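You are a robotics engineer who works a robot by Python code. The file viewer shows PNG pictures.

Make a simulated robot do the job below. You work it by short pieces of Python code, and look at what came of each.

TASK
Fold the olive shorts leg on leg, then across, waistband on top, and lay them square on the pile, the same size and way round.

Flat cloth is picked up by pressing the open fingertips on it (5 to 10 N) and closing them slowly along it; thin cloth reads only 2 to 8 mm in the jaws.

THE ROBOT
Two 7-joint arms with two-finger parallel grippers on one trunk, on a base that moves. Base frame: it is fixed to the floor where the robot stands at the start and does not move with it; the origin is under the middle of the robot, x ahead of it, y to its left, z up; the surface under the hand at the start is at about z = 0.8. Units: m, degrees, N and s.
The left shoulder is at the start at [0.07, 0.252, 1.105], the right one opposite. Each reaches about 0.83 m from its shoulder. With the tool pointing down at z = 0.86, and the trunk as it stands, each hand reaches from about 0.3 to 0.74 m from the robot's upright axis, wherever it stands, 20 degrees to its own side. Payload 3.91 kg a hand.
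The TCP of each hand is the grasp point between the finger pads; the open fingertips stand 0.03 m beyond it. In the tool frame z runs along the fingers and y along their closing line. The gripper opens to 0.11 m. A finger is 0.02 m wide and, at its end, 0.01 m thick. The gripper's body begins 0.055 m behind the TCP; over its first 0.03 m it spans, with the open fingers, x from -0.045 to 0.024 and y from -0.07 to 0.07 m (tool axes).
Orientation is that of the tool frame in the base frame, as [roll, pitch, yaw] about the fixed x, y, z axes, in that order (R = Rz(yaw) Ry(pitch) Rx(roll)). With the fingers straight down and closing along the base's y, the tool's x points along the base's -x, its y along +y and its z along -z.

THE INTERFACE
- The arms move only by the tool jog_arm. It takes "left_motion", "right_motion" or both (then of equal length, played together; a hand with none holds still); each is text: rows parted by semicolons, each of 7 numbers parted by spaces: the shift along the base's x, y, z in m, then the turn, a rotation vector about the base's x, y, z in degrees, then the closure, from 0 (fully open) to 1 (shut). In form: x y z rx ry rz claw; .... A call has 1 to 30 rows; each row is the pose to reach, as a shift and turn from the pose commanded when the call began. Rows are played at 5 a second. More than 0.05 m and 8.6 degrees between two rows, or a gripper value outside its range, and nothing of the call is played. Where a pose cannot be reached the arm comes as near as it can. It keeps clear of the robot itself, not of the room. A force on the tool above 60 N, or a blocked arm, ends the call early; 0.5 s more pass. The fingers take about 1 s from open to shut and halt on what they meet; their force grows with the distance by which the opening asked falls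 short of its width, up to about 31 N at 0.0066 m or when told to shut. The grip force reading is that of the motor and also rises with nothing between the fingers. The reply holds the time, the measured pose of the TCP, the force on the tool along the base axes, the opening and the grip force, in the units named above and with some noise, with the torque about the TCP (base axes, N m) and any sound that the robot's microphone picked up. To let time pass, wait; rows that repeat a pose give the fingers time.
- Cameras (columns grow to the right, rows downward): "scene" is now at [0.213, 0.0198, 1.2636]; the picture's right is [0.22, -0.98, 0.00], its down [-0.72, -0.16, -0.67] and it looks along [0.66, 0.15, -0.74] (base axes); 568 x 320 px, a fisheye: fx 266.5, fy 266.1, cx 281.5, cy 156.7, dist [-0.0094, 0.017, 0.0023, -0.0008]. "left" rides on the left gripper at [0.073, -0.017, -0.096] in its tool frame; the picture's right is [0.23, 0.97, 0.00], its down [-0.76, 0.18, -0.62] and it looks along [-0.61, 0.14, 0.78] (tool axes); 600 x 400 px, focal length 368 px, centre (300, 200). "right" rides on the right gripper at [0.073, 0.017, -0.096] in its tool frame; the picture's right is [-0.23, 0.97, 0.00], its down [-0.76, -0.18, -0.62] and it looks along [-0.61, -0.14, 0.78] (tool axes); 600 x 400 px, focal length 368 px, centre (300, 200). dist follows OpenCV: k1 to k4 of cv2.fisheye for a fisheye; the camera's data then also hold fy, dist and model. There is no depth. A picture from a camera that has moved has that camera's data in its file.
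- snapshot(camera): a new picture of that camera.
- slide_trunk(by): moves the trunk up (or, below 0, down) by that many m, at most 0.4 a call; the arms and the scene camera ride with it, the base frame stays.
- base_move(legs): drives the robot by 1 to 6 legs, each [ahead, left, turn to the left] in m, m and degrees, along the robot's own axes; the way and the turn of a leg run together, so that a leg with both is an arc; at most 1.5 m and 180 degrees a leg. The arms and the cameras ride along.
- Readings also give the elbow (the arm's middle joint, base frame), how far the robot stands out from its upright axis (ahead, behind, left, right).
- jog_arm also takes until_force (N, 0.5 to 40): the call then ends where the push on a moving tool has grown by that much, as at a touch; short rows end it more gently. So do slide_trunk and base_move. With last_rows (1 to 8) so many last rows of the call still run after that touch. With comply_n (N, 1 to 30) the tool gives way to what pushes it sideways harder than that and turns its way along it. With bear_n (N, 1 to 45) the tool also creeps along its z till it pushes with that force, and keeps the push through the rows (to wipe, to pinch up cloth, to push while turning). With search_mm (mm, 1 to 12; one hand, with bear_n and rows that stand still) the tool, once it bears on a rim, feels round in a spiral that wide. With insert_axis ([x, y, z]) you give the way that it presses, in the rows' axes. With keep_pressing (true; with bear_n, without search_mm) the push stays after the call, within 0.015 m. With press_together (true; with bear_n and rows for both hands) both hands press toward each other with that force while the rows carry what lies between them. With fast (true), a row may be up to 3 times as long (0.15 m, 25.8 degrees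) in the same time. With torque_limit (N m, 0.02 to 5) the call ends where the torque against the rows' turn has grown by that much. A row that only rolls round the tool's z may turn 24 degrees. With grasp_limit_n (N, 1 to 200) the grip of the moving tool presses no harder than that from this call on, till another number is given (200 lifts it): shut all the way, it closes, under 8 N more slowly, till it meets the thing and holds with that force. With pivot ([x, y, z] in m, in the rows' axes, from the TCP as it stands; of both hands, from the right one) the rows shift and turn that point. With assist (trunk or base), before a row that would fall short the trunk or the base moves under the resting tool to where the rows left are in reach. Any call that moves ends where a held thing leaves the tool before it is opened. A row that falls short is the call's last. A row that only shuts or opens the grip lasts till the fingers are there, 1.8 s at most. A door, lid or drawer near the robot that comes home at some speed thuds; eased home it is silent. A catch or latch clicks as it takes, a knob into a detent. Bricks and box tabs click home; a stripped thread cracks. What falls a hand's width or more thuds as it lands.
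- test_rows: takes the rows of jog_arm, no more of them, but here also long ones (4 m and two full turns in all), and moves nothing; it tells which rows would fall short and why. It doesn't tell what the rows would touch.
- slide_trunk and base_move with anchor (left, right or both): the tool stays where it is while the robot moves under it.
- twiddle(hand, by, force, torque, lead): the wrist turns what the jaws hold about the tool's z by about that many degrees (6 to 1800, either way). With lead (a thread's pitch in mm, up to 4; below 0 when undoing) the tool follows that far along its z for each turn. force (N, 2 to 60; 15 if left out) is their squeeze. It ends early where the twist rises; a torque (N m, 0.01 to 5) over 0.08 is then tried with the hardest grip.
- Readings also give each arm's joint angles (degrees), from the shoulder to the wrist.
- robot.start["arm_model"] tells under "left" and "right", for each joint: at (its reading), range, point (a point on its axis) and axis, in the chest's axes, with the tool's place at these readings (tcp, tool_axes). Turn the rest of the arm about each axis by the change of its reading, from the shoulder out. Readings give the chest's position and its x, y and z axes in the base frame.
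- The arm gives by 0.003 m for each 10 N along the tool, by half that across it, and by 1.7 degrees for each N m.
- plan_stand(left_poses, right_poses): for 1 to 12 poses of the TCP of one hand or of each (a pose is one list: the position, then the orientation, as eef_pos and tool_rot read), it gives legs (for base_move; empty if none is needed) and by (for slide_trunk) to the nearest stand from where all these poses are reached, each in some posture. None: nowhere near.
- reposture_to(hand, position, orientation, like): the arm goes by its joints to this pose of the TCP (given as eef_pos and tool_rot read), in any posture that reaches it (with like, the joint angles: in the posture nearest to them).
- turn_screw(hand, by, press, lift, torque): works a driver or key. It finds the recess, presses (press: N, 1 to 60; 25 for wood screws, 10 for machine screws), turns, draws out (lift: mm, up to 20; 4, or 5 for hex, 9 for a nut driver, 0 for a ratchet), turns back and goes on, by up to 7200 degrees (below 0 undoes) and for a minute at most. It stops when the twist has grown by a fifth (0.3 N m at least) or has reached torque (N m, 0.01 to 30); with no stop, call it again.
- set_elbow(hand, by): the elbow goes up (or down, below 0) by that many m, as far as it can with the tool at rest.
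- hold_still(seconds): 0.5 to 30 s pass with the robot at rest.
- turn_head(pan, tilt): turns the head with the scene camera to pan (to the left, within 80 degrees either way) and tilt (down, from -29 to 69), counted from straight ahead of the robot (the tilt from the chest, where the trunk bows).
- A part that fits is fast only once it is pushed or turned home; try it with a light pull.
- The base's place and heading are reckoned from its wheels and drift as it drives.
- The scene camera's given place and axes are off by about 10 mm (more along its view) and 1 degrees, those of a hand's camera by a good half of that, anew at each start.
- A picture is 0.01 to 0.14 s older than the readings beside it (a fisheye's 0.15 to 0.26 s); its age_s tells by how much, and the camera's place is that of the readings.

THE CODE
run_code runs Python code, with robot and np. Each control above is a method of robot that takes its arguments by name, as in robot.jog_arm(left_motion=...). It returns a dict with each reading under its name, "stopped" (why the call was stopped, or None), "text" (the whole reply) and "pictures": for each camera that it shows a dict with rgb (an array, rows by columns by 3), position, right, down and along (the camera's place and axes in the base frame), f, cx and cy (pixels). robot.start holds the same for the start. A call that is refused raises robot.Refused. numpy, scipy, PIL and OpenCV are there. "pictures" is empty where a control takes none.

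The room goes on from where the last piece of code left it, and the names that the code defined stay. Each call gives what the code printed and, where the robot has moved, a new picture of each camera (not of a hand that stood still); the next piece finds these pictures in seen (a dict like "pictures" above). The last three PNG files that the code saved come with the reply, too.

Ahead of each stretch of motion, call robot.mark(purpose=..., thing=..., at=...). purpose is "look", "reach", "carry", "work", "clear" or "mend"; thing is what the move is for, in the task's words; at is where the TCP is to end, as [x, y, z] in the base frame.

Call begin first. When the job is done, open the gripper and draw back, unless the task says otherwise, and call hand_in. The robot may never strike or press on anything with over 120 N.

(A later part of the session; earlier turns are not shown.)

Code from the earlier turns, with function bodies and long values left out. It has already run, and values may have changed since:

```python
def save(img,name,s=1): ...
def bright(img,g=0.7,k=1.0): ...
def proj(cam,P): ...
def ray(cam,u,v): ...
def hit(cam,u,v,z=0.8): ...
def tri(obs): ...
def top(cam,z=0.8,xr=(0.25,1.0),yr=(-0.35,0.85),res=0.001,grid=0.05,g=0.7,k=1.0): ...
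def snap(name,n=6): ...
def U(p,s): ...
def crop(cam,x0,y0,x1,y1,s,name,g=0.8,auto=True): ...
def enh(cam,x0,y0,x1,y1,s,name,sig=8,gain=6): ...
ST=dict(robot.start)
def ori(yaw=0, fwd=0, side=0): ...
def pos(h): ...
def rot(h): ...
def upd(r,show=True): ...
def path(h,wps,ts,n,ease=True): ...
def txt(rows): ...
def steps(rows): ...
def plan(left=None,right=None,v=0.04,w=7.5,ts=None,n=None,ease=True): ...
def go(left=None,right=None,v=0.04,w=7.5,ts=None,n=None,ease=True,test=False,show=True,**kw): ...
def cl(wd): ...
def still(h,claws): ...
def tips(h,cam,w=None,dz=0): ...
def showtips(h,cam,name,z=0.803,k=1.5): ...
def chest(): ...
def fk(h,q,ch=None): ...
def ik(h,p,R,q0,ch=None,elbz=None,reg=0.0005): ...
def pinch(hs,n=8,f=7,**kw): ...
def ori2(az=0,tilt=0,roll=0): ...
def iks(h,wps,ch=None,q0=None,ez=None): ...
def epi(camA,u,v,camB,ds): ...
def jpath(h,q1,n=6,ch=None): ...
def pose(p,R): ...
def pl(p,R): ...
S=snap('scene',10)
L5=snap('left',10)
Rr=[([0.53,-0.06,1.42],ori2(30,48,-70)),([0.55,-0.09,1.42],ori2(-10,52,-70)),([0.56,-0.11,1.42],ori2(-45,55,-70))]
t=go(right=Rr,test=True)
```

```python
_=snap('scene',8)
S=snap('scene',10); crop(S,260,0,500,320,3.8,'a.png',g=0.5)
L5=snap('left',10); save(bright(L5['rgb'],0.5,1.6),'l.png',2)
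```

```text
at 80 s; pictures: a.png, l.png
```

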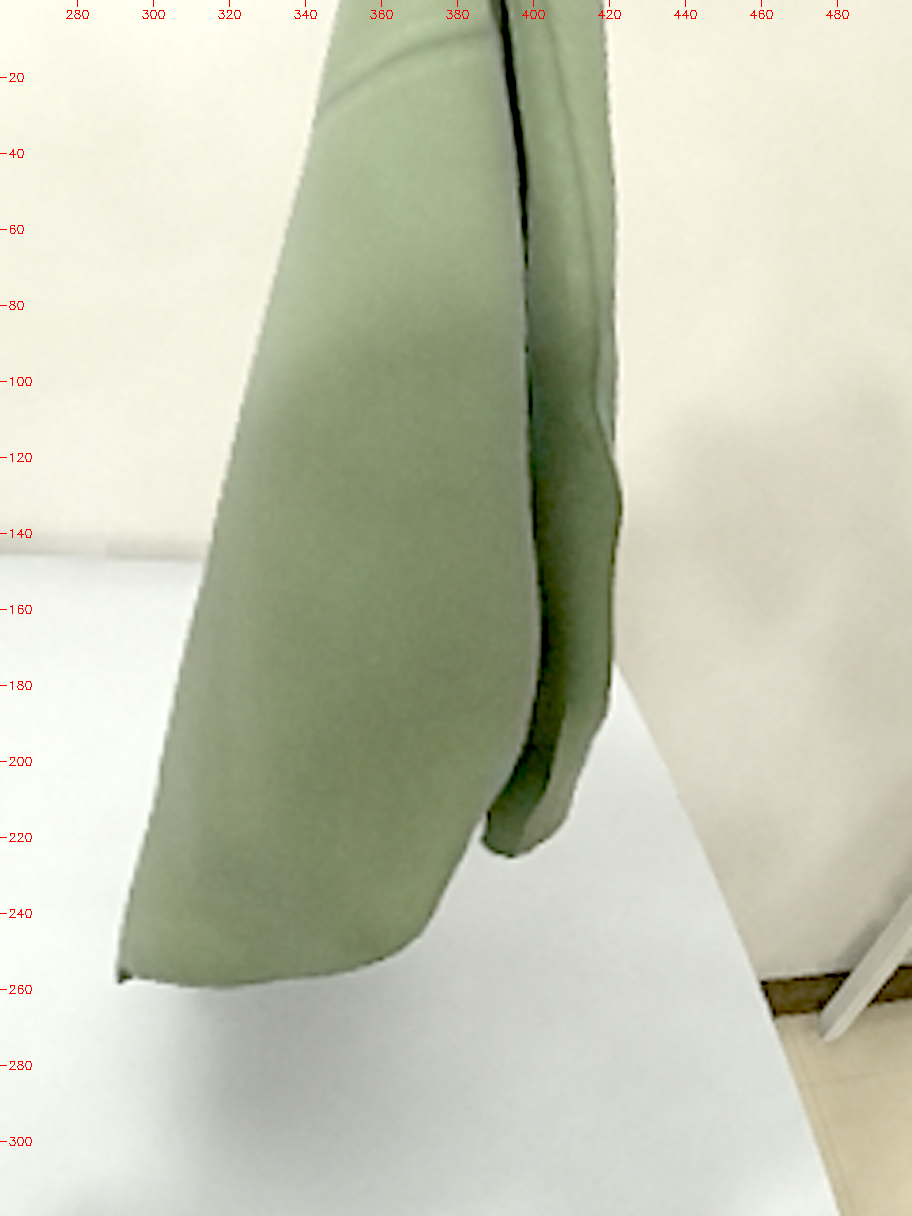

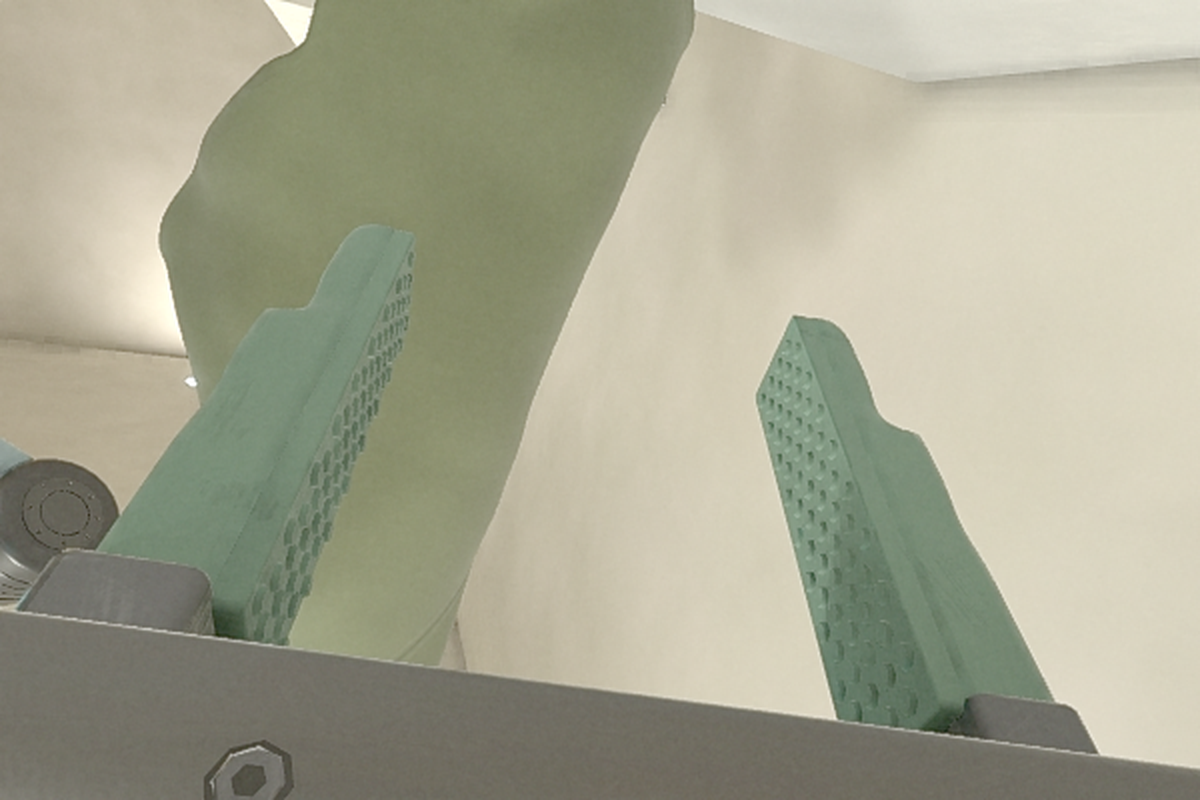

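```python
for end in (([0.58,-0.14,1.41],ori2(-40,70,-80)),([0.59,-0.16,1.41],ori2(-40,75,-85)),([0.59,-0.17,1.41],ori2(-35,75,-85))):
    Rr=[([0.54,-0.07,1.42],ori2(30,52,-72)),([0.56,-0.11,1.415],ori2(-5,62,-76)),end]
    iks('right',Rr); t=go(right=Rr,test=True)
    if 'every row' in t['text']:
        robot.mark(purpose='work',thing='olive shorts, turn the waistband to the left hand',at=end[0])
        r=go(right=Rr,w=7)
        print(ST['right_joint angles']); break
```

```text
right [ 0.54 -0.07  1.42] [159.  20. -67.  69. -89.  88. -80.] err 0.0 elb [ 0.31 -0.34  1.32]
right [ 0.56  -0.11   1.415] [ 163.   19.  -78.   77. -111.   95.  -46.] err 0.0 elb [ 0.3  -0.33  1.33]
right [ 0.58 -0.14  1.41] [ 165.    8.  -91.   65. -125.  110.  -27.] err 0.0 elb [ 0.3  -0.27  1.34]
21 rows; every row is in reach
t 84.7 stopped: None
  left [0.5001, 0.2597, 1.0] [-179.6, 67.9, 110.6] F [-0.5, 0.5, -0.1] w 0.0658 g 0.0
  right [0.5802, -0.1394, 1.4092] [110.5, 9.5, 53.6] F [0.0, 0.0, -2.7] w 0.0043 g 30.4
   right joints allow a turn about the tool's z of: [200.0, -140.0]
[164.2, 7.6, -89.8, 64.7, -126.5, 111.2, -27.4]
at 85 s; pictures: scene, right
```

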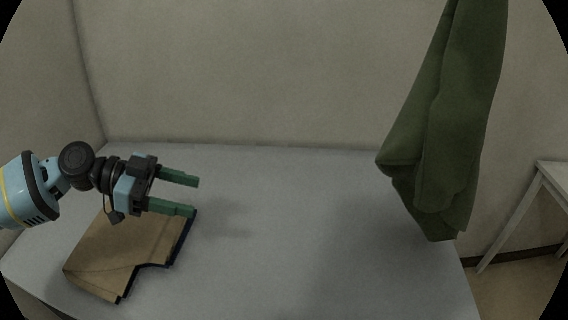

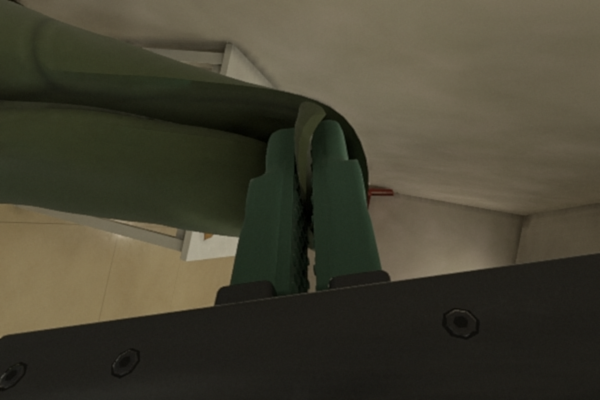

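```python
_=snap('scene',8)
S=snap('scene',10); crop(S,260,0,500,320,3.8,'a.png',g=0.5)
L5=snap('left',10); save(bright(L5['rgb'],0.5,1.6),'l.png',2)
```

```text
at 86 s; pictures: a.png, l.png
```

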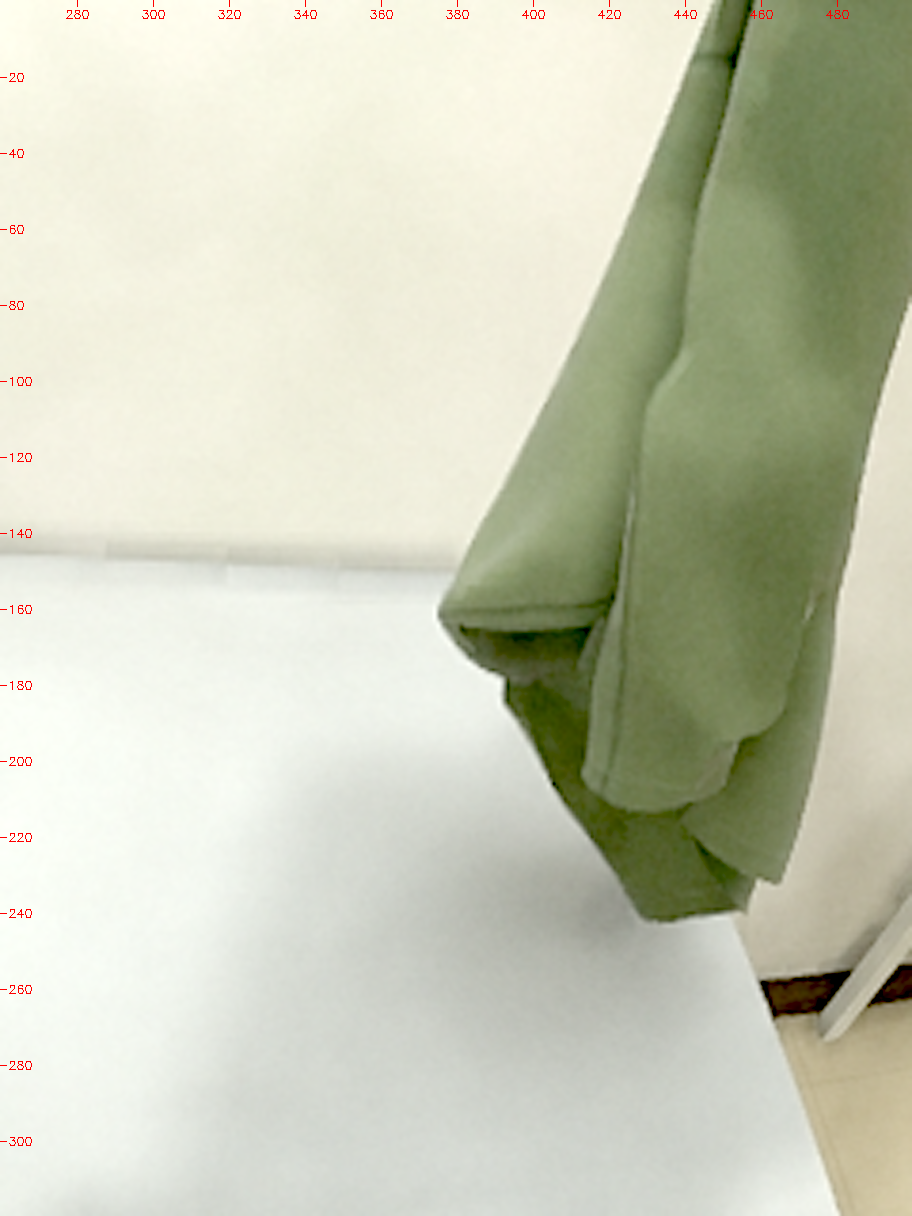

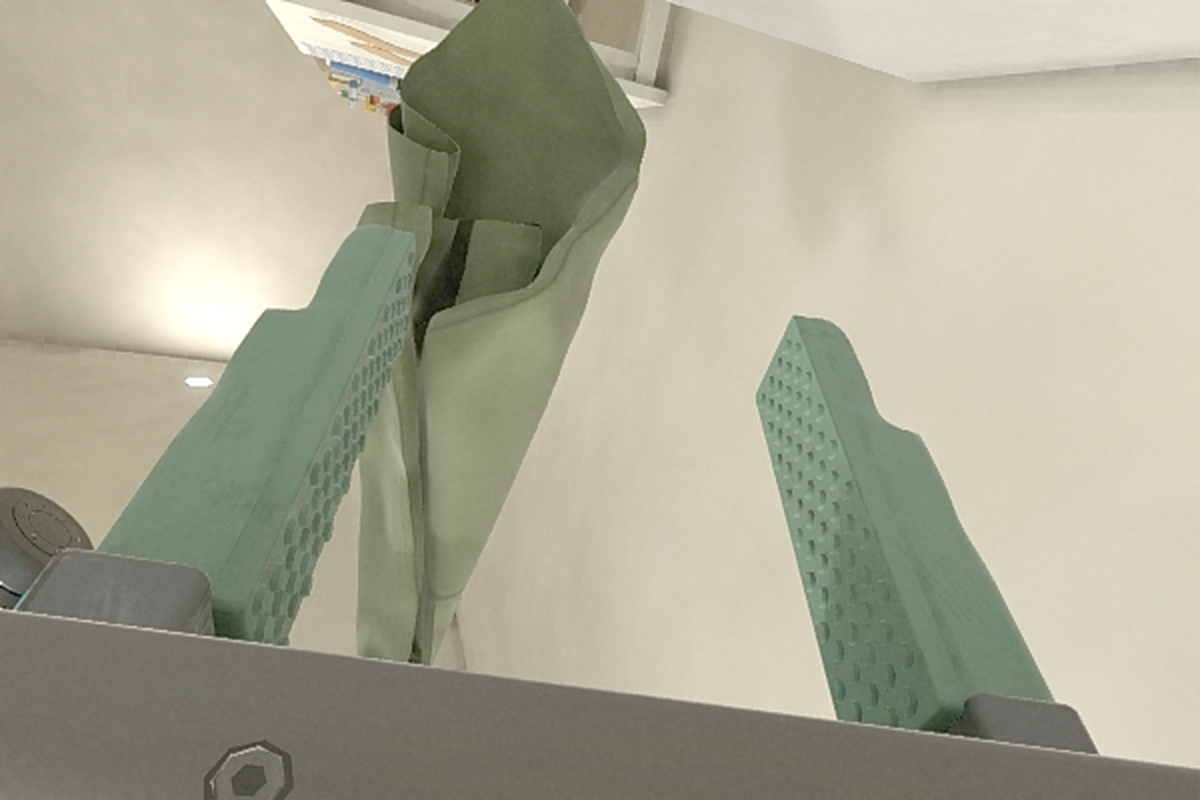

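```python
_=snap('scene',8)
L5=snap('left',25); crop(L5,170,0,340,200,6,'b.png',g=0.5)
S5=snap('scene',20); crop(S5,360,120,490,255,8,'a.png',g=0.45)
```

```text
at 86 s; pictures: b.png, a.png
```

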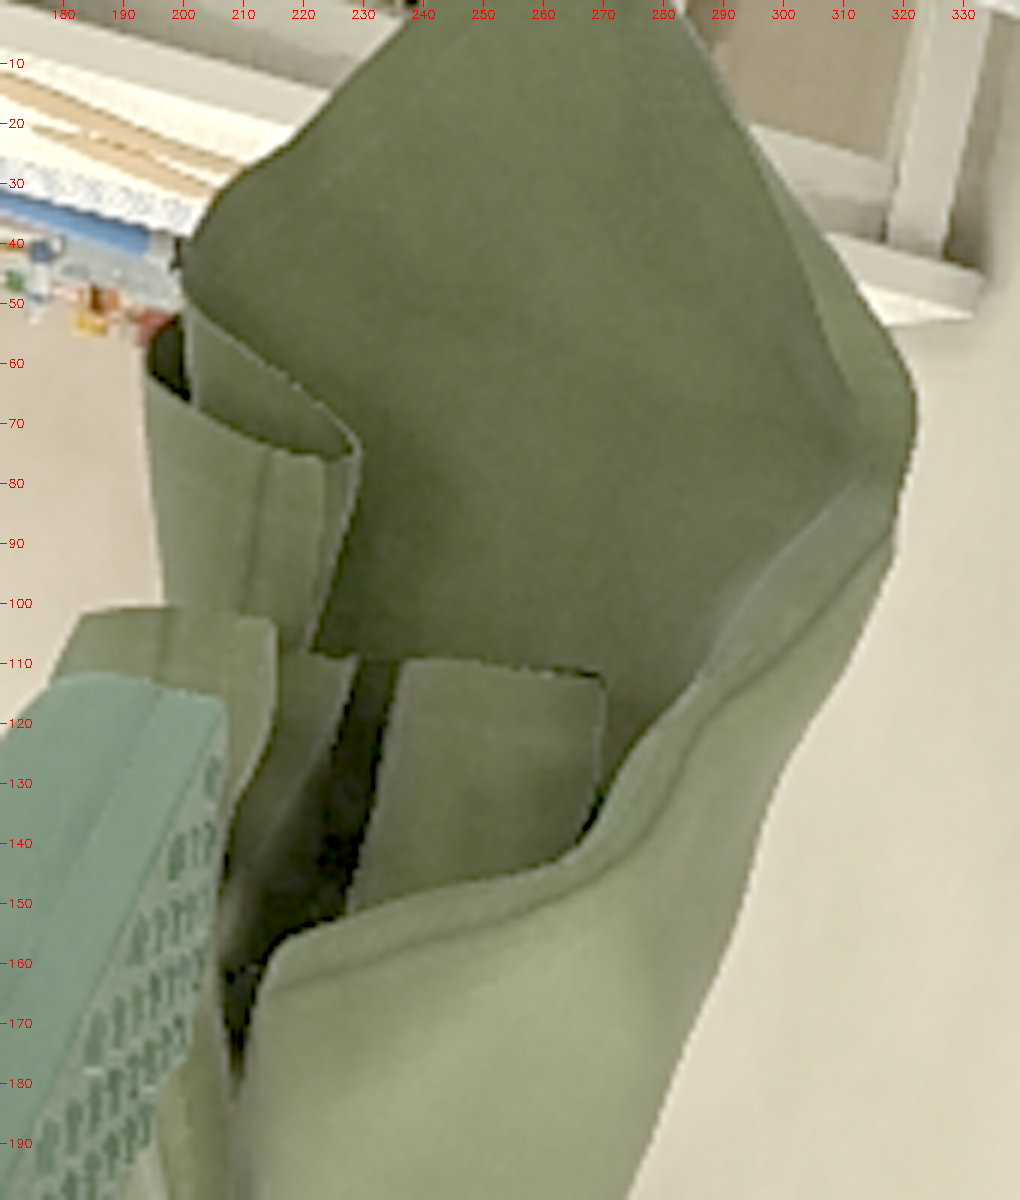

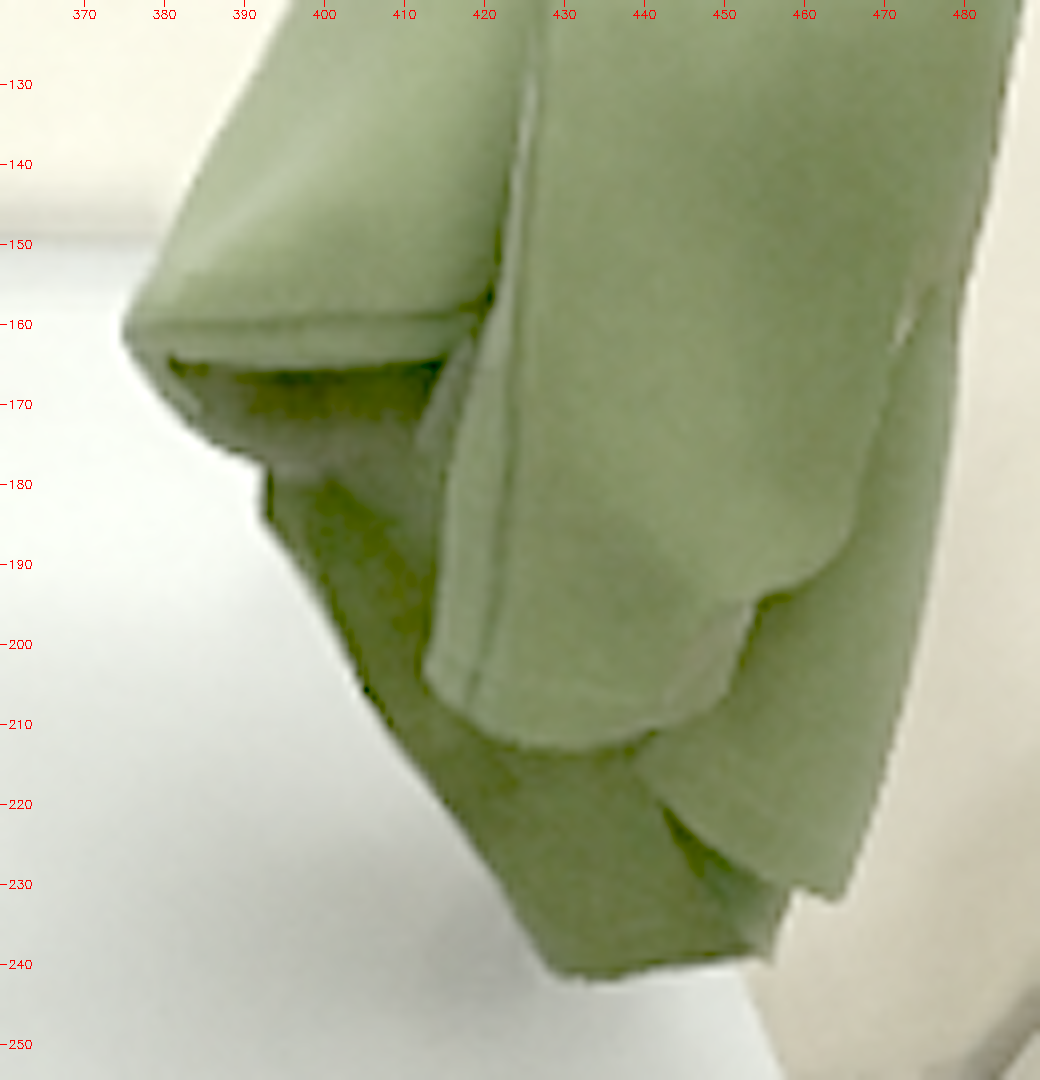

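```python
for n,p in(('turn',(213,162)),('s1',(240,155)),('s2',(268,146)),('s3',(288,116)),('s4',(320,85)),('s5',(322,65)),('low',(260,0)),('H2',(214,103)),('I2',(269,112))):
    print(n); [print('  ',e) for e in epi(L5,*p,S5,[0.44,0.48,0.52,0.56,0.6,0.64,0.68])]
print(L5['position'],pos('right'))
```

```text
turn
   (0.44, array([ 0.549, -0.053,  1.063]), array([380.3, 174.2]))
   (0.48, array([ 0.559, -0.091,  1.071]), array([404.7, 168.8]))
   (0.52, array([ 0.569, -0.129,  1.08 ]), array([427.6, 163.6]))
   (0.56, array([ 0.578, -0.166,  1.088]), array([448.8, 158.5]))
   (0.6, array([ 0.588, -0.204,  1.097]), array([468.2, 153.7]))
   (0.64, array([ 0.597, -0.242,  1.105]), array([485.9, 149.2]))
   (0.68, array([ 0.607, -0.28 ,  1.114]), array([502.1, 145. ]))
s1
   (0.44, array([ 0.578, -0.047,  1.049]), array([373.8, 170. ]))
   (0.48, array([ 0.59 , -0.085,  1.057]), array([396.1, 164.8]))
   (0.52, array([ 0.602, -0.122,  1.064]), array([416.9, 159.7]))
   (0.56, array([ 0.615, -0.159,  1.071]), array([436.2, 154.9]))
   (0.6, array([ 0.627, -0.197,  1.079]), array([453.8, 150.3]))
   (0.64, array([ 0.639, -0.234,  1.086]), array([470. , 146.1]))
   (0.68, array([ 0.651, -0.272,  1.093]), array([484.8, 142.1]))
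s2
   (0.44, array([ 0.607, -0.04 ,  1.033]), array([366.6, 167.6]))
   (0.48, array([ 0.622, -0.076,  1.039]), array([386.9, 162.5]))
   (0.52, array([ 0.637, -0.113,  1.044]), array([405.8, 157.8]))
   (0.56, array([ 0.652, -0.15 ,  1.05 ]), array([423.2, 153.2]))
   (0.6, array([ 0.667, -0.186,  1.056]), array([439.3, 149. ]))
   (0.64, array([ 0.682, -0.223,  1.062]), array([454., 145.]))
   (0.68, array([ 0.696, -0.26 ,  1.068]), array([467.5, 141.3]))
s3
   (0.44, array([ 0.624, -0.037,  0.994]), array([361.1, 179.5]))
   (0.48, array([ 0.64 , -0.073,  0.996]), array([379.7, 175.6]))
   (0.52, array([ 0.656, -0.11 ,  0.999]), array([397. , 171.8]))
   (0.56, array([ 0.673, -0.146,  1.001]), array([412.9, 168.3]))
   (0.6, array([ 0.689, -0.183,  1.003]), array([427.6, 164.9]))
   (0.64, array([ 0.705, -0.219,  1.006]), array([441.1, 161.8]))
   (0.68, array([ 0.722, -0.256,  1.008]), array([453.5, 158.8]))
s4
   (0.44, array([ 0.65 , -0.025,  0.953]), array([351.4, 187.3]))
   (0.48, array([ 0.668, -0.06 ,  0.951]), array([368. , 184.3]))
   (0.52, array([ 0.687, -0.095,  0.95 ]), array([383.3, 181.4]))
   (0.56, array([ 0.706, -0.131,  0.948]), array([397.5, 178.6]))
   (0.6, array([ 0.724, -0.166,  0.947]), array([410.6, 175.9]))
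   (0.64, array([ 0.743, -0.202,  0.945]), array([422.7, 173.4]))
   (0.68, array([ 0.762, -0.237,  0.944]), array([433.8, 171. ]))
s5
   (0.44, array([ 0.647, -0.025,  0.931]), array([349.8, 196.2]))
   (0.48, array([ 0.665, -0.06 ,  0.928]), array([366. , 193.8]))
   (0.52, array([ 0.683, -0.096,  0.925]), array([381. , 191.4]))
   (0.56, array([ 0.702, -0.131,  0.921]), array([394.8, 189.1]))
   (0.6, array([ 0.72 , -0.166,  0.918]), array([407.6, 186.9]))
   (0.64, array([ 0.739, -0.202,  0.914]), array([419.4, 184.8]))
   (0.68, array([ 0.757, -0.237,  0.911]), array([430.3, 182.8]))
low
   (0.44, array([ 0.571, -0.049,  0.884]), array([356.3, 240.5]))
   (0.48, array([ 0.583, -0.086,  0.876]), array([373.7, 240.5]))
   (0.52, array([ 0.594, -0.124,  0.868]), array([389.8, 240.4]))
   (0.56, array([ 0.606, -0.161,  0.861]), array([404.7, 240.1]))
   (0.6, array([ 0.617, -0.199,  0.853]), array([418.5, 239.6]))
   (0.64, array([ 0.629, -0.236,  0.845]), array([431.2, 239.1]))
   (0.68, array([ 0.64 , -0.274,  0.837]), array([442.9, 238.5]))
H2
   (0.44, array([ 0.543, -0.064,  0.997]), array([378.2, 209.9]))
   (0.48, array([ 0.552, -0.103,  1.   ]), array([400.6, 207.4]))
   (0.52, array([ 0.561, -0.142,  1.003]), array([421.5, 204.8]))
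   (0.56, array([ 0.57 , -0.18 ,  1.005]), array([440.9, 202.2]))
   (0.6, array([ 0.579, -0.219,  1.008]), array([458.7, 199.6]))
   (0.64, array([ 0.588, -0.258,  1.01 ]), array([475.1, 197. ]))
   (0.68, array([ 0.597, -0.297,  1.013]), array([490. , 194.6]))
I2
   (0.44, array([ 0.603, -0.046,  0.994]), array([366. , 186.9]))
   (0.48, array([ 0.617, -0.083,  0.997]), array([385.5, 183.4]))
   (0.52, array([ 0.632, -0.12 ,  0.999]), array([403.7, 179.9]))
   (0.56, array([ 0.646, -0.157,  1.001]), array([420.4, 176.5]))
   (0.6, array([ 0.661, -0.195,  1.004]), array([435.9, 173.4]))
   (0.64, array([ 0.675, -0.232,  1.006]), array([450.1, 170.3]))
   (0.68, array([ 0.69 , -0.269,  1.008]), array([463.1, 167.5]))
[0.4442 0.364  0.9686] [ 0.5802 -0.1394  1.4092]
at 86 s; pictures: none, as the robot has not moved
```

```python
robot.mark(purpose='mend',thing='olive shorts, unwind the waistband from the fingers',at=[0.5,-0.12,1.48])
r=upd(robot.slide_trunk(by=0.14))
print(ST['chest position'],ST['chest axes'],ST['trunk travel left (down, up)'],ST['head pan, tilt'],ST['right_joint angles'],ST['left_joint angles'])
Rr=[([0.54,-0.13,1.50],ori2(-30,40,-70)),([0.48,-0.10,1.45],ori2(0,12,-80))]
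iks('right',Rr); t=go(right=Rr,test=True)
```

```text
t 88.4 stopped: None
  left [0.5022, 0.2602, 1.1384] [-179.0, 67.9, 110.9] F [-0.9, 0.5, 0.3] w 0.0658 g 0.1
  right [0.5829, -0.1387, 1.5476] [110.3, 9.5, 53.4] F [0.2, 0.5, -2.0] w 0.0043 g 31.2
[-0.0099, 0.0001, 1.2581] [[0.9888, -0.0001, -0.149], [0.0001, 1.0, -0.0001], [0.149, 0.0001, 0.9888]] [-0.509, 0.006] [12.8, 33.0] [142.4, 0.7, -100.7, 48.3, -121.4, 98.4, -30.1] [51.2, 56.9, -31.8, 97.3, 117.8, -59.9, -52.1]
right [ 0.54 -0.13  1.5 ] [ 140.    6.  -88.   50. -101.  108.  -45.] err 0.0 elb [ 0.26 -0.26  1.48]
right [ 0.48 -0.1   1.45] [136.  11. -81.  55. -76. 115. -51.] err 0.0 elb [ 0.27 -0.29  1.46]
12 rows; every row is in reach
at 89 s; pictures: scene, right, left
```

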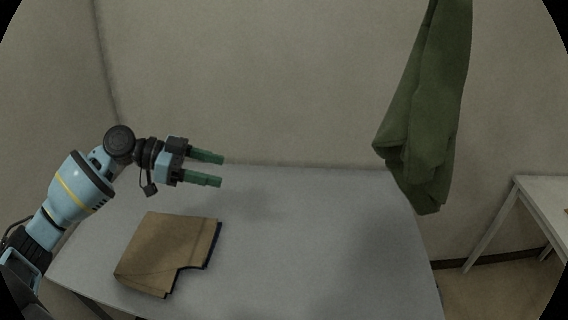

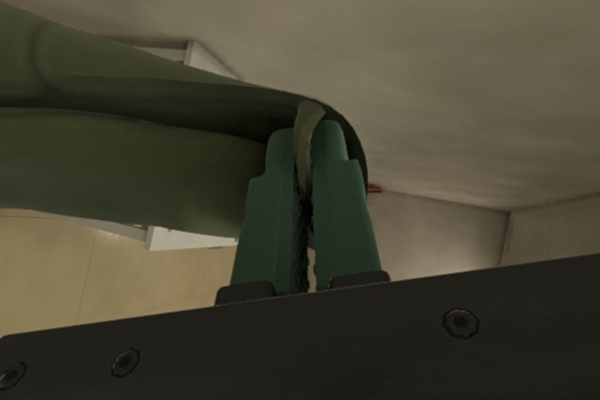

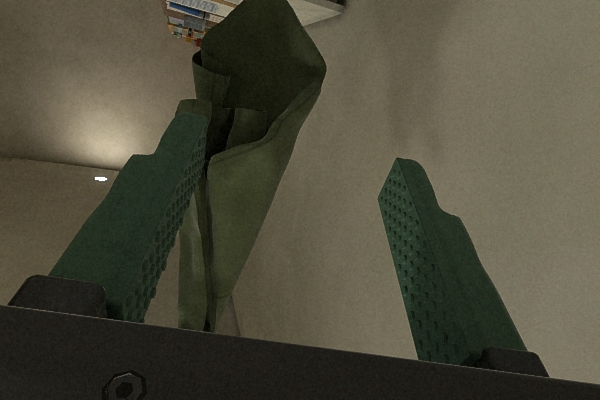

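```python
Rr=[([0.53,-0.12,1.51],ori2(-30,38,-85)),([0.46,-0.08,1.46],ori2(60,12,-185)),([0.46,-0.05,1.47],ori2(100,32,-235))]
iks('right',Rr); t=go(right=Rr,test=True)
if 'every row' in t['text']:
    robot.mark(purpose='mend',thing='olive shorts, unwind the waistband from the fingers',at=Rr[-1][0])
    r=go(right=Rr,w=8)
    print(ST['right_joint angles'])
```

```text
right [ 0.53 -0.12  1.51] [ 141.    4.  -86.   46. -101.  111.  -32.] err 0.0 elb [ 0.25 -0.24  1.48]
right [ 0.46 -0.08  1.46] [134.  12. -74.  54. -69. 115.  -0.] err 0.0 elb [ 0.28 -0.29  1.45]
right [ 0.46 -0.05  1.47] [128.  12. -67.  48. -57. 108.  14.] err 0.0 elb [ 0.29 -0.29  1.43]
18 rows; every row is in reach
t 95.2 stopped: None
  left [0.5002, 0.26, 1.1403] [-179.3, 67.9, 110.6] F [-0.6, 0.3, 0.0] w 0.0658 g 0.0
  right [0.4573, -0.0504, 1.4723] [-153.1, -18.0, 40.7] F [0.2, 0.0, -2.5] w 0.0043 g 31.2
   right joints allow a turn about the tool's z of: [180.0, -190.0]
[135.3, 13.4, -84.2, 48.3, -42.8, 102.9, 8.8]
at 95 s; pictures: scene, right
```

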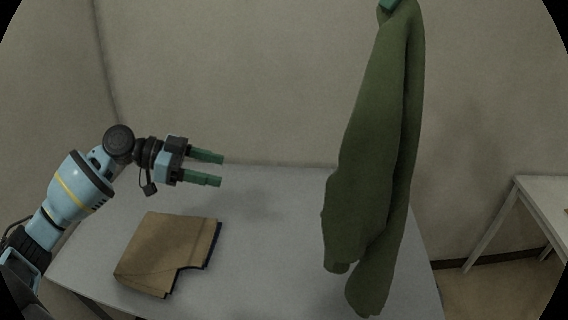

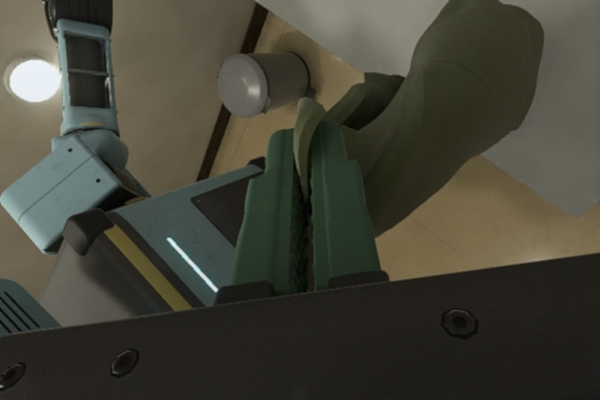

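```python
_=snap('scene',10)
S=snap('scene',8); crop(S,230,0,470,320,3.5,'a.png',g=0.5)
L5=snap('left',8); save(bright(L5['rgb'],0.5,1.6),'l.png',2)
R5=snap('right',4); save(bright(R5['rgb'],0.5,1.6),'r.png',1.5)
```

```text
at 105 s; pictures: a.png, l.png, r.png
```

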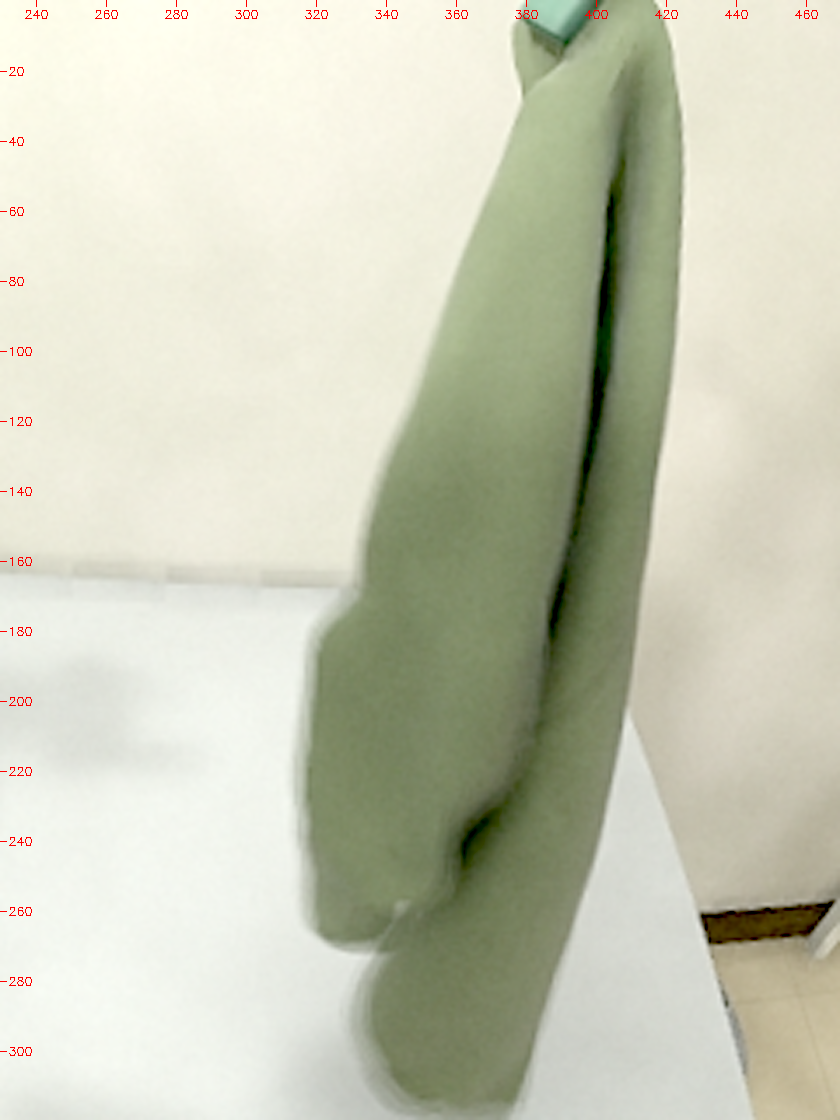

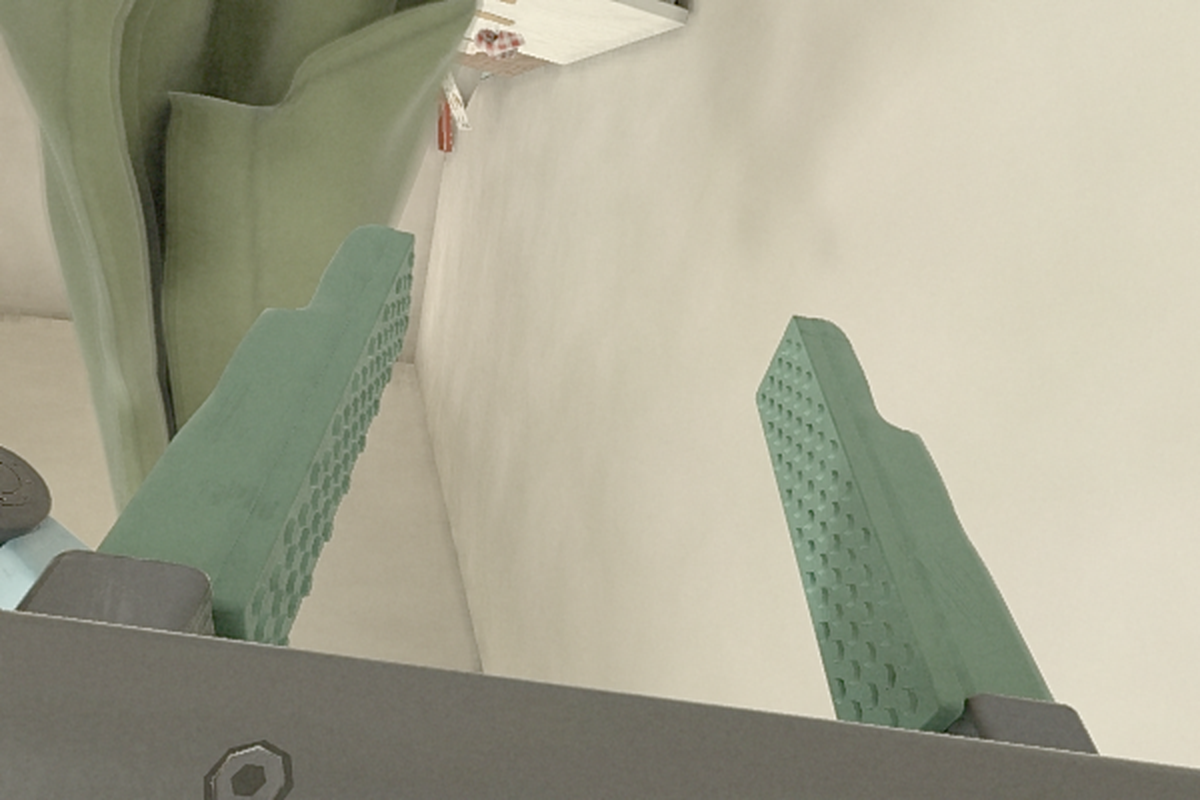

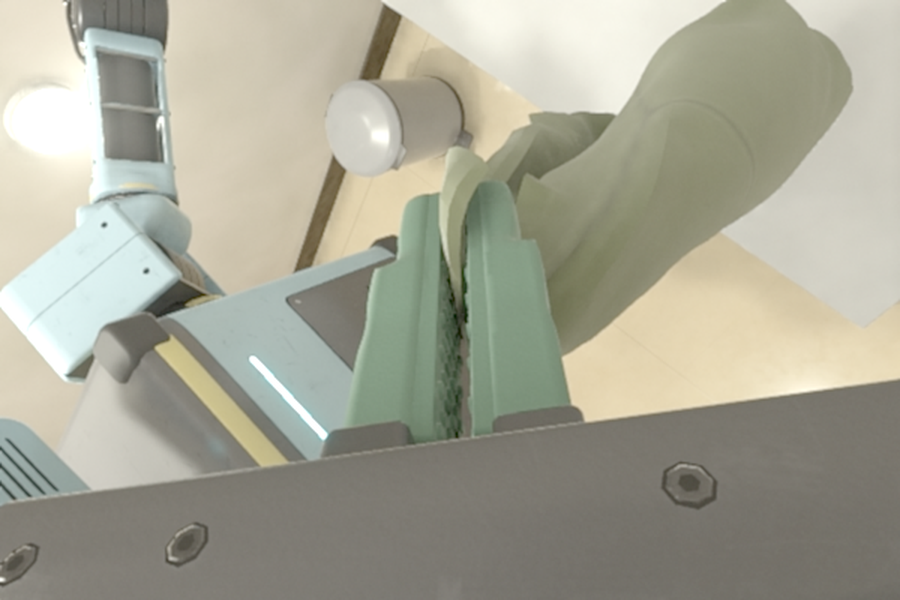

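```python
_=snap('scene',10)
L5=snap('left',10); crop(L5,0,0,260,240,4,'b.png',g=0.5); S5=snap('scene',6)
for n,p in(('W1',(85,47)),('band',(128,54))):
    print(n); [print('  ',e) for e in epi(L5,*p,S5,[0.36,0.40,0.44,0.48,0.52])]
for az,tl in((-85,105),(-85,120),(-70,120),(-70,135)):
    L=[([0.47,0.17,1.08],ori2((az-70)/2,(tl+68)/2,45)),([0.46,0.07,1.02],ori2(az,tl,90)),([0.47,-0.06,1.07],ori2(az,tl,90))]
    iks('left',L); go(left=L,test=True)
print(ST['left_elbow'])
```

```text
W1
   (0.36, array([0.419, 0.005, 1.11 ]), array([331.5, 232.8]))
   (0.4, array([ 0.416, -0.035,  1.11 ]), array([354.7, 236.9]))
   (0.44, array([ 0.413, -0.074,  1.11 ]), array([377.6, 240.7]))
   (0.48, array([ 0.41 , -0.114,  1.11 ]), array([400., 244.]))
   (0.52, array([ 0.408, -0.154,  1.11 ]), array([421.6, 247. ]))
band
   (0.36, array([0.45 , 0.004, 1.107]), array([333.3, 220.8]))
   (0.4, array([ 0.451, -0.036,  1.107]), array([355.4, 223.4]))
   (0.44, array([ 0.451, -0.076,  1.107]), array([377.1, 225.6]))
   (0.48, array([ 0.452, -0.116,  1.107]), array([398. , 227.6]))
   (0.52, array([ 0.452, -0.156,  1.107]), array([418.1, 229.3]))
left [0.47 0.17 1.08] [ 40.  48. -35.  99. 134. -49. -31.] err 0.0 elb [0.15 0.49 1.07]
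left [0.46 0.07 1.02] [ 37.  29. -43.  83. 150. -55. -13.] err 0.0 elb [0.17 0.4  1.  ]
left [ 0.47 -0.06  1.07] [ 46.  17. -50.  83. 144. -41.  -7.] err 0.0 elb [0.22 0.33 1.01]
22 rows; every row is in reach
left [0.47 0.17 1.08] [ 35.  44. -31.  96. 139. -51. -38.] err 0.0 elb [0.14 0.47 1.04]
left [0.46 0.07 1.02] [ 34.  21. -37.  74. 157. -66. -22.] err 0.0 elb [0.17 0.35 0.98]
left [ 0.47 -0.06  1.07] [ 40.   8. -43.  74. 153. -52. -21.] err 0.0 elb [0.2  0.28 0.98]
23 rows; every row is in reach
left [0.47 0.17 1.08] [ 31.  45. -29. 102. 136. -41. -36.] err 0.0 elb [0.13 0.48 1.04]
left [0.46 0.07 1.02] [ 25.  20. -31.  84. 156. -52. -29.] err 0.0 elb [0.12 0.35 0.96]
left [ 0.47 -0.06  1.07] [ 32.   7. -39.  84. 151. -37. -29.] err 0.0 elb [0.16 0.27 0.96]
23 rows; every row is in reach
left [0.47 0.17 1.08] [ 27.  40. -24.  99. 141. -45. -43.] err 0.0 elb [0.12 0.45 1.01]
left [0.46 0.07 1.02] [ 25.  11. -27.  73. 162. -67. -36.] err 0.0 elb [0.13 0.3  0.95]
left [ 0.47 -0.06  1.07] [ 31.  -3. -32.  71. 157. -55. -40.] err 0.0 elb [0.16 0.22 0.96]
24 rows; every row is in reach
[0.1588, 0.5229, 1.1298]
at 105 s; pictures: scene, b.png
```

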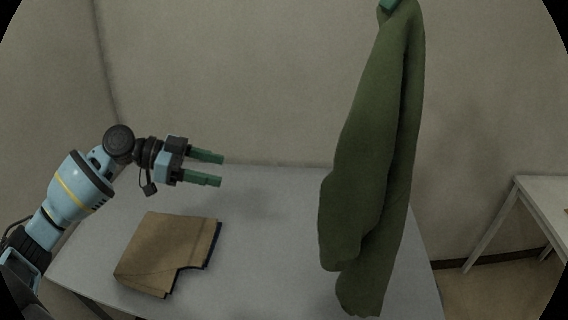

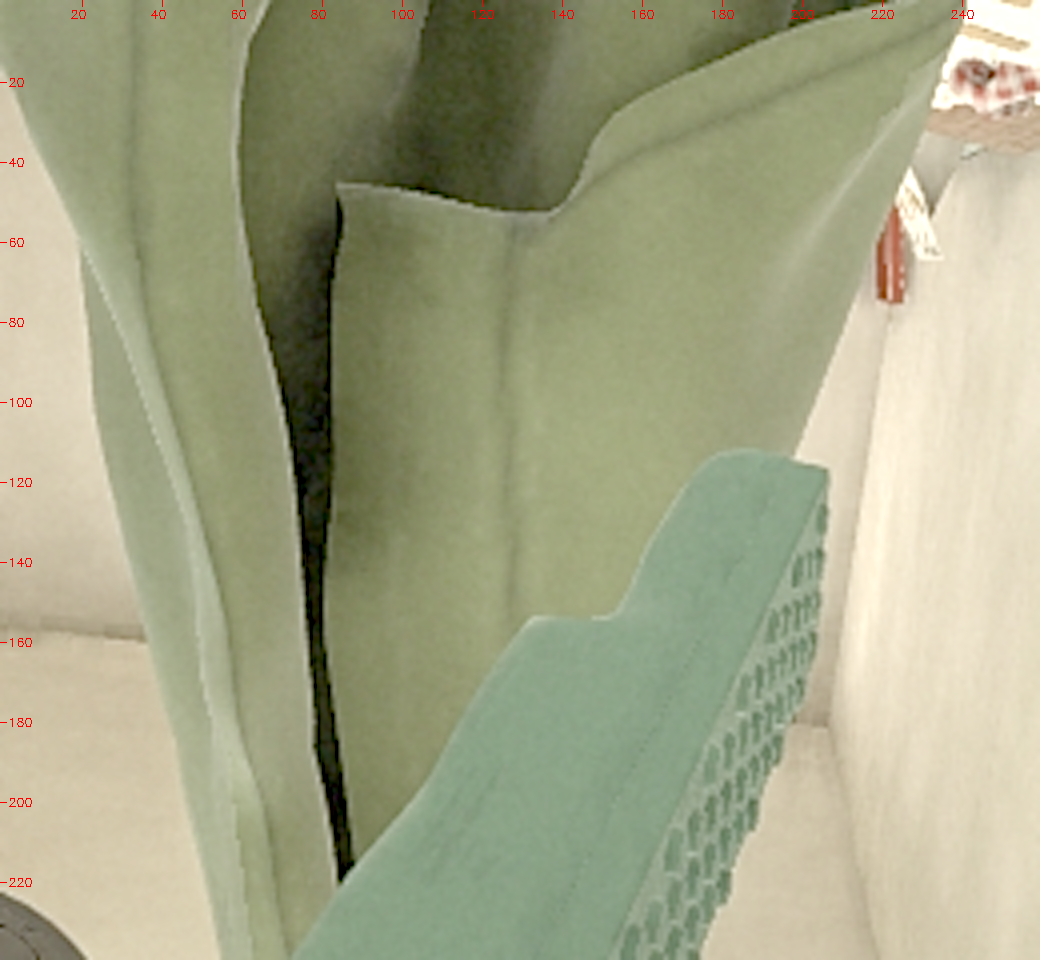

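```python
OL=ori2(-85,125,90)
L=[([0.46,0.19,1.08],ori2(-78,96,45),cl(0.06)),([0.43,0.10,1.025],OL,cl(0.06))]
t=go(left=L,test=True)
if 'every row' in t['text']:
    robot.mark(purpose='reach',thing='olive shorts, second waistband corner',at=[0.43,-0.06,1.11])
    r=go(left=L,w=8.3); print(ST['left_joint angles'],ST['left_elbow'])
    L6=snap('left',6); save(bright(L6['rgb'],0.5,1.8),'l.png',2)
```

```text
19 rows; every row is in reach
t 108.9 stopped: None
  left [0.43, 0.1, 1.0248] [-55.3, 0.2, -175.0] F [-0.3, 0.6, 0.0] w 0.0597 g 0.1
  right [0.4575, -0.0507, 1.4721] [-152.5, -17.9, 40.6] F [0.1, 0.3, -2.6] w 0.0043 g 31.2
   left joints allow a turn about the tool's z of: [170.0, -190.0]
[23.0, 14.3, -18.4, 79.3, 144.3, -74.4, -12.2] [0.117, 0.3252, 0.9492]
at 110 s; pictures: scene, left, l.png
```

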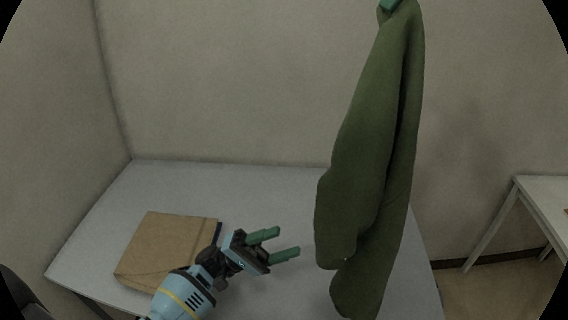

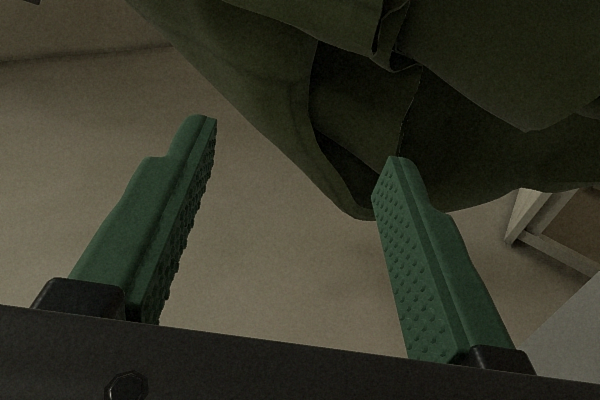

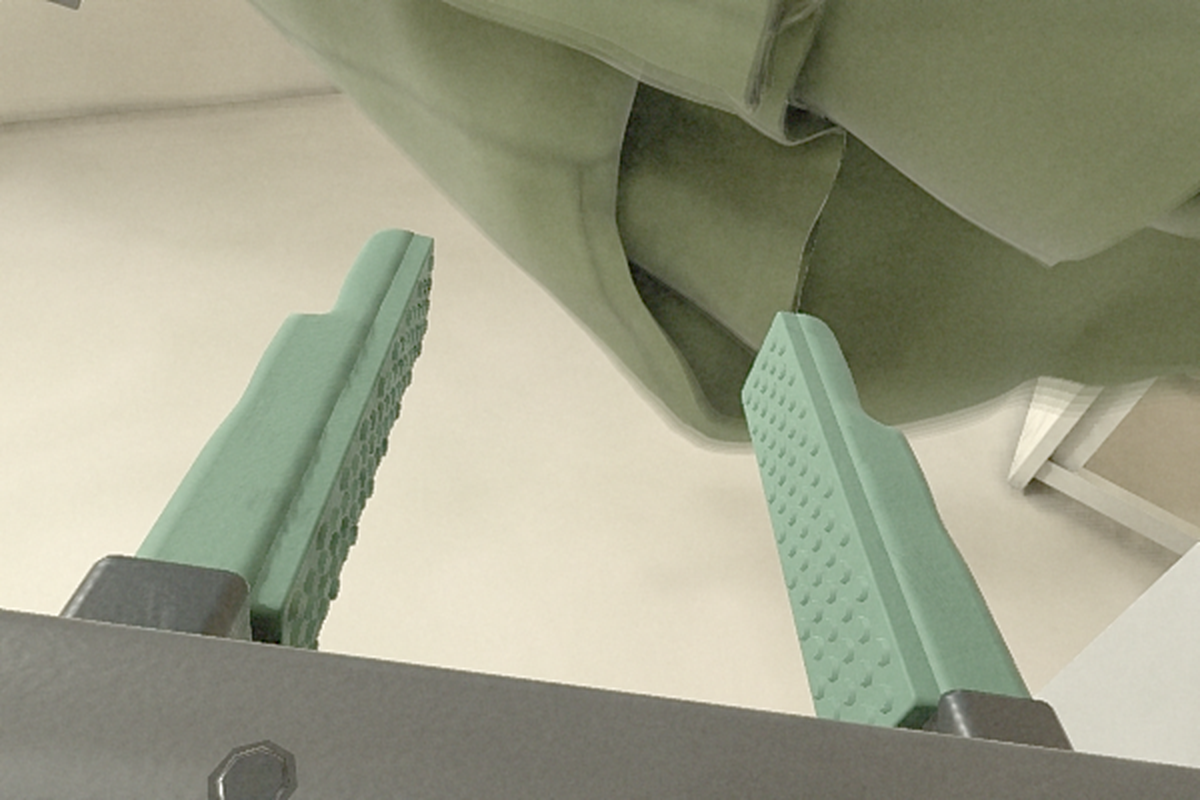

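```python
_=snap('scene',12)
L6=snap('left',8); crop(L6,200,0,480,240,4,'b.png',g=0.5); S6=snap('scene',6)
print('junction',tri([(L5,128,56),(L6,293,82)]))
print('edge@band',tri([(L5,128,53),(L6,310,80)]))
print('W1',tri([(L5,84,45),(L6,319,40)]))
print('H2',tri([(S6,327,268),(L6,378,55)]))
print(L6['position'])
crop(S6,240,150,440,320,5,'a.png',g=0.5)
```

```text
junction (array([ 0.45259442, -0.01035214,  1.10712437]), [array([ 3.1, -1.6]), array([-1.7, -4.5])])
edge@band (array([ 0.45321163, -0.02536283,  1.10401634]), [array([ 3.8, -2. ]), array([-2. , -5.5])])
W1 (array([ 0.42213923, -0.02152622,  1.10366673]), [array([ 8.2, -3.8]), array([ -4.5, -12.3])])
H2 (array([0.40293139, 0.00614187, 1.04193338]), [array([-1.7, -5.5]), array([ 19.6, -15.1])])
[0.3503 0.1832 0.9839]
at 110 s; pictures: b.png, a.png
```

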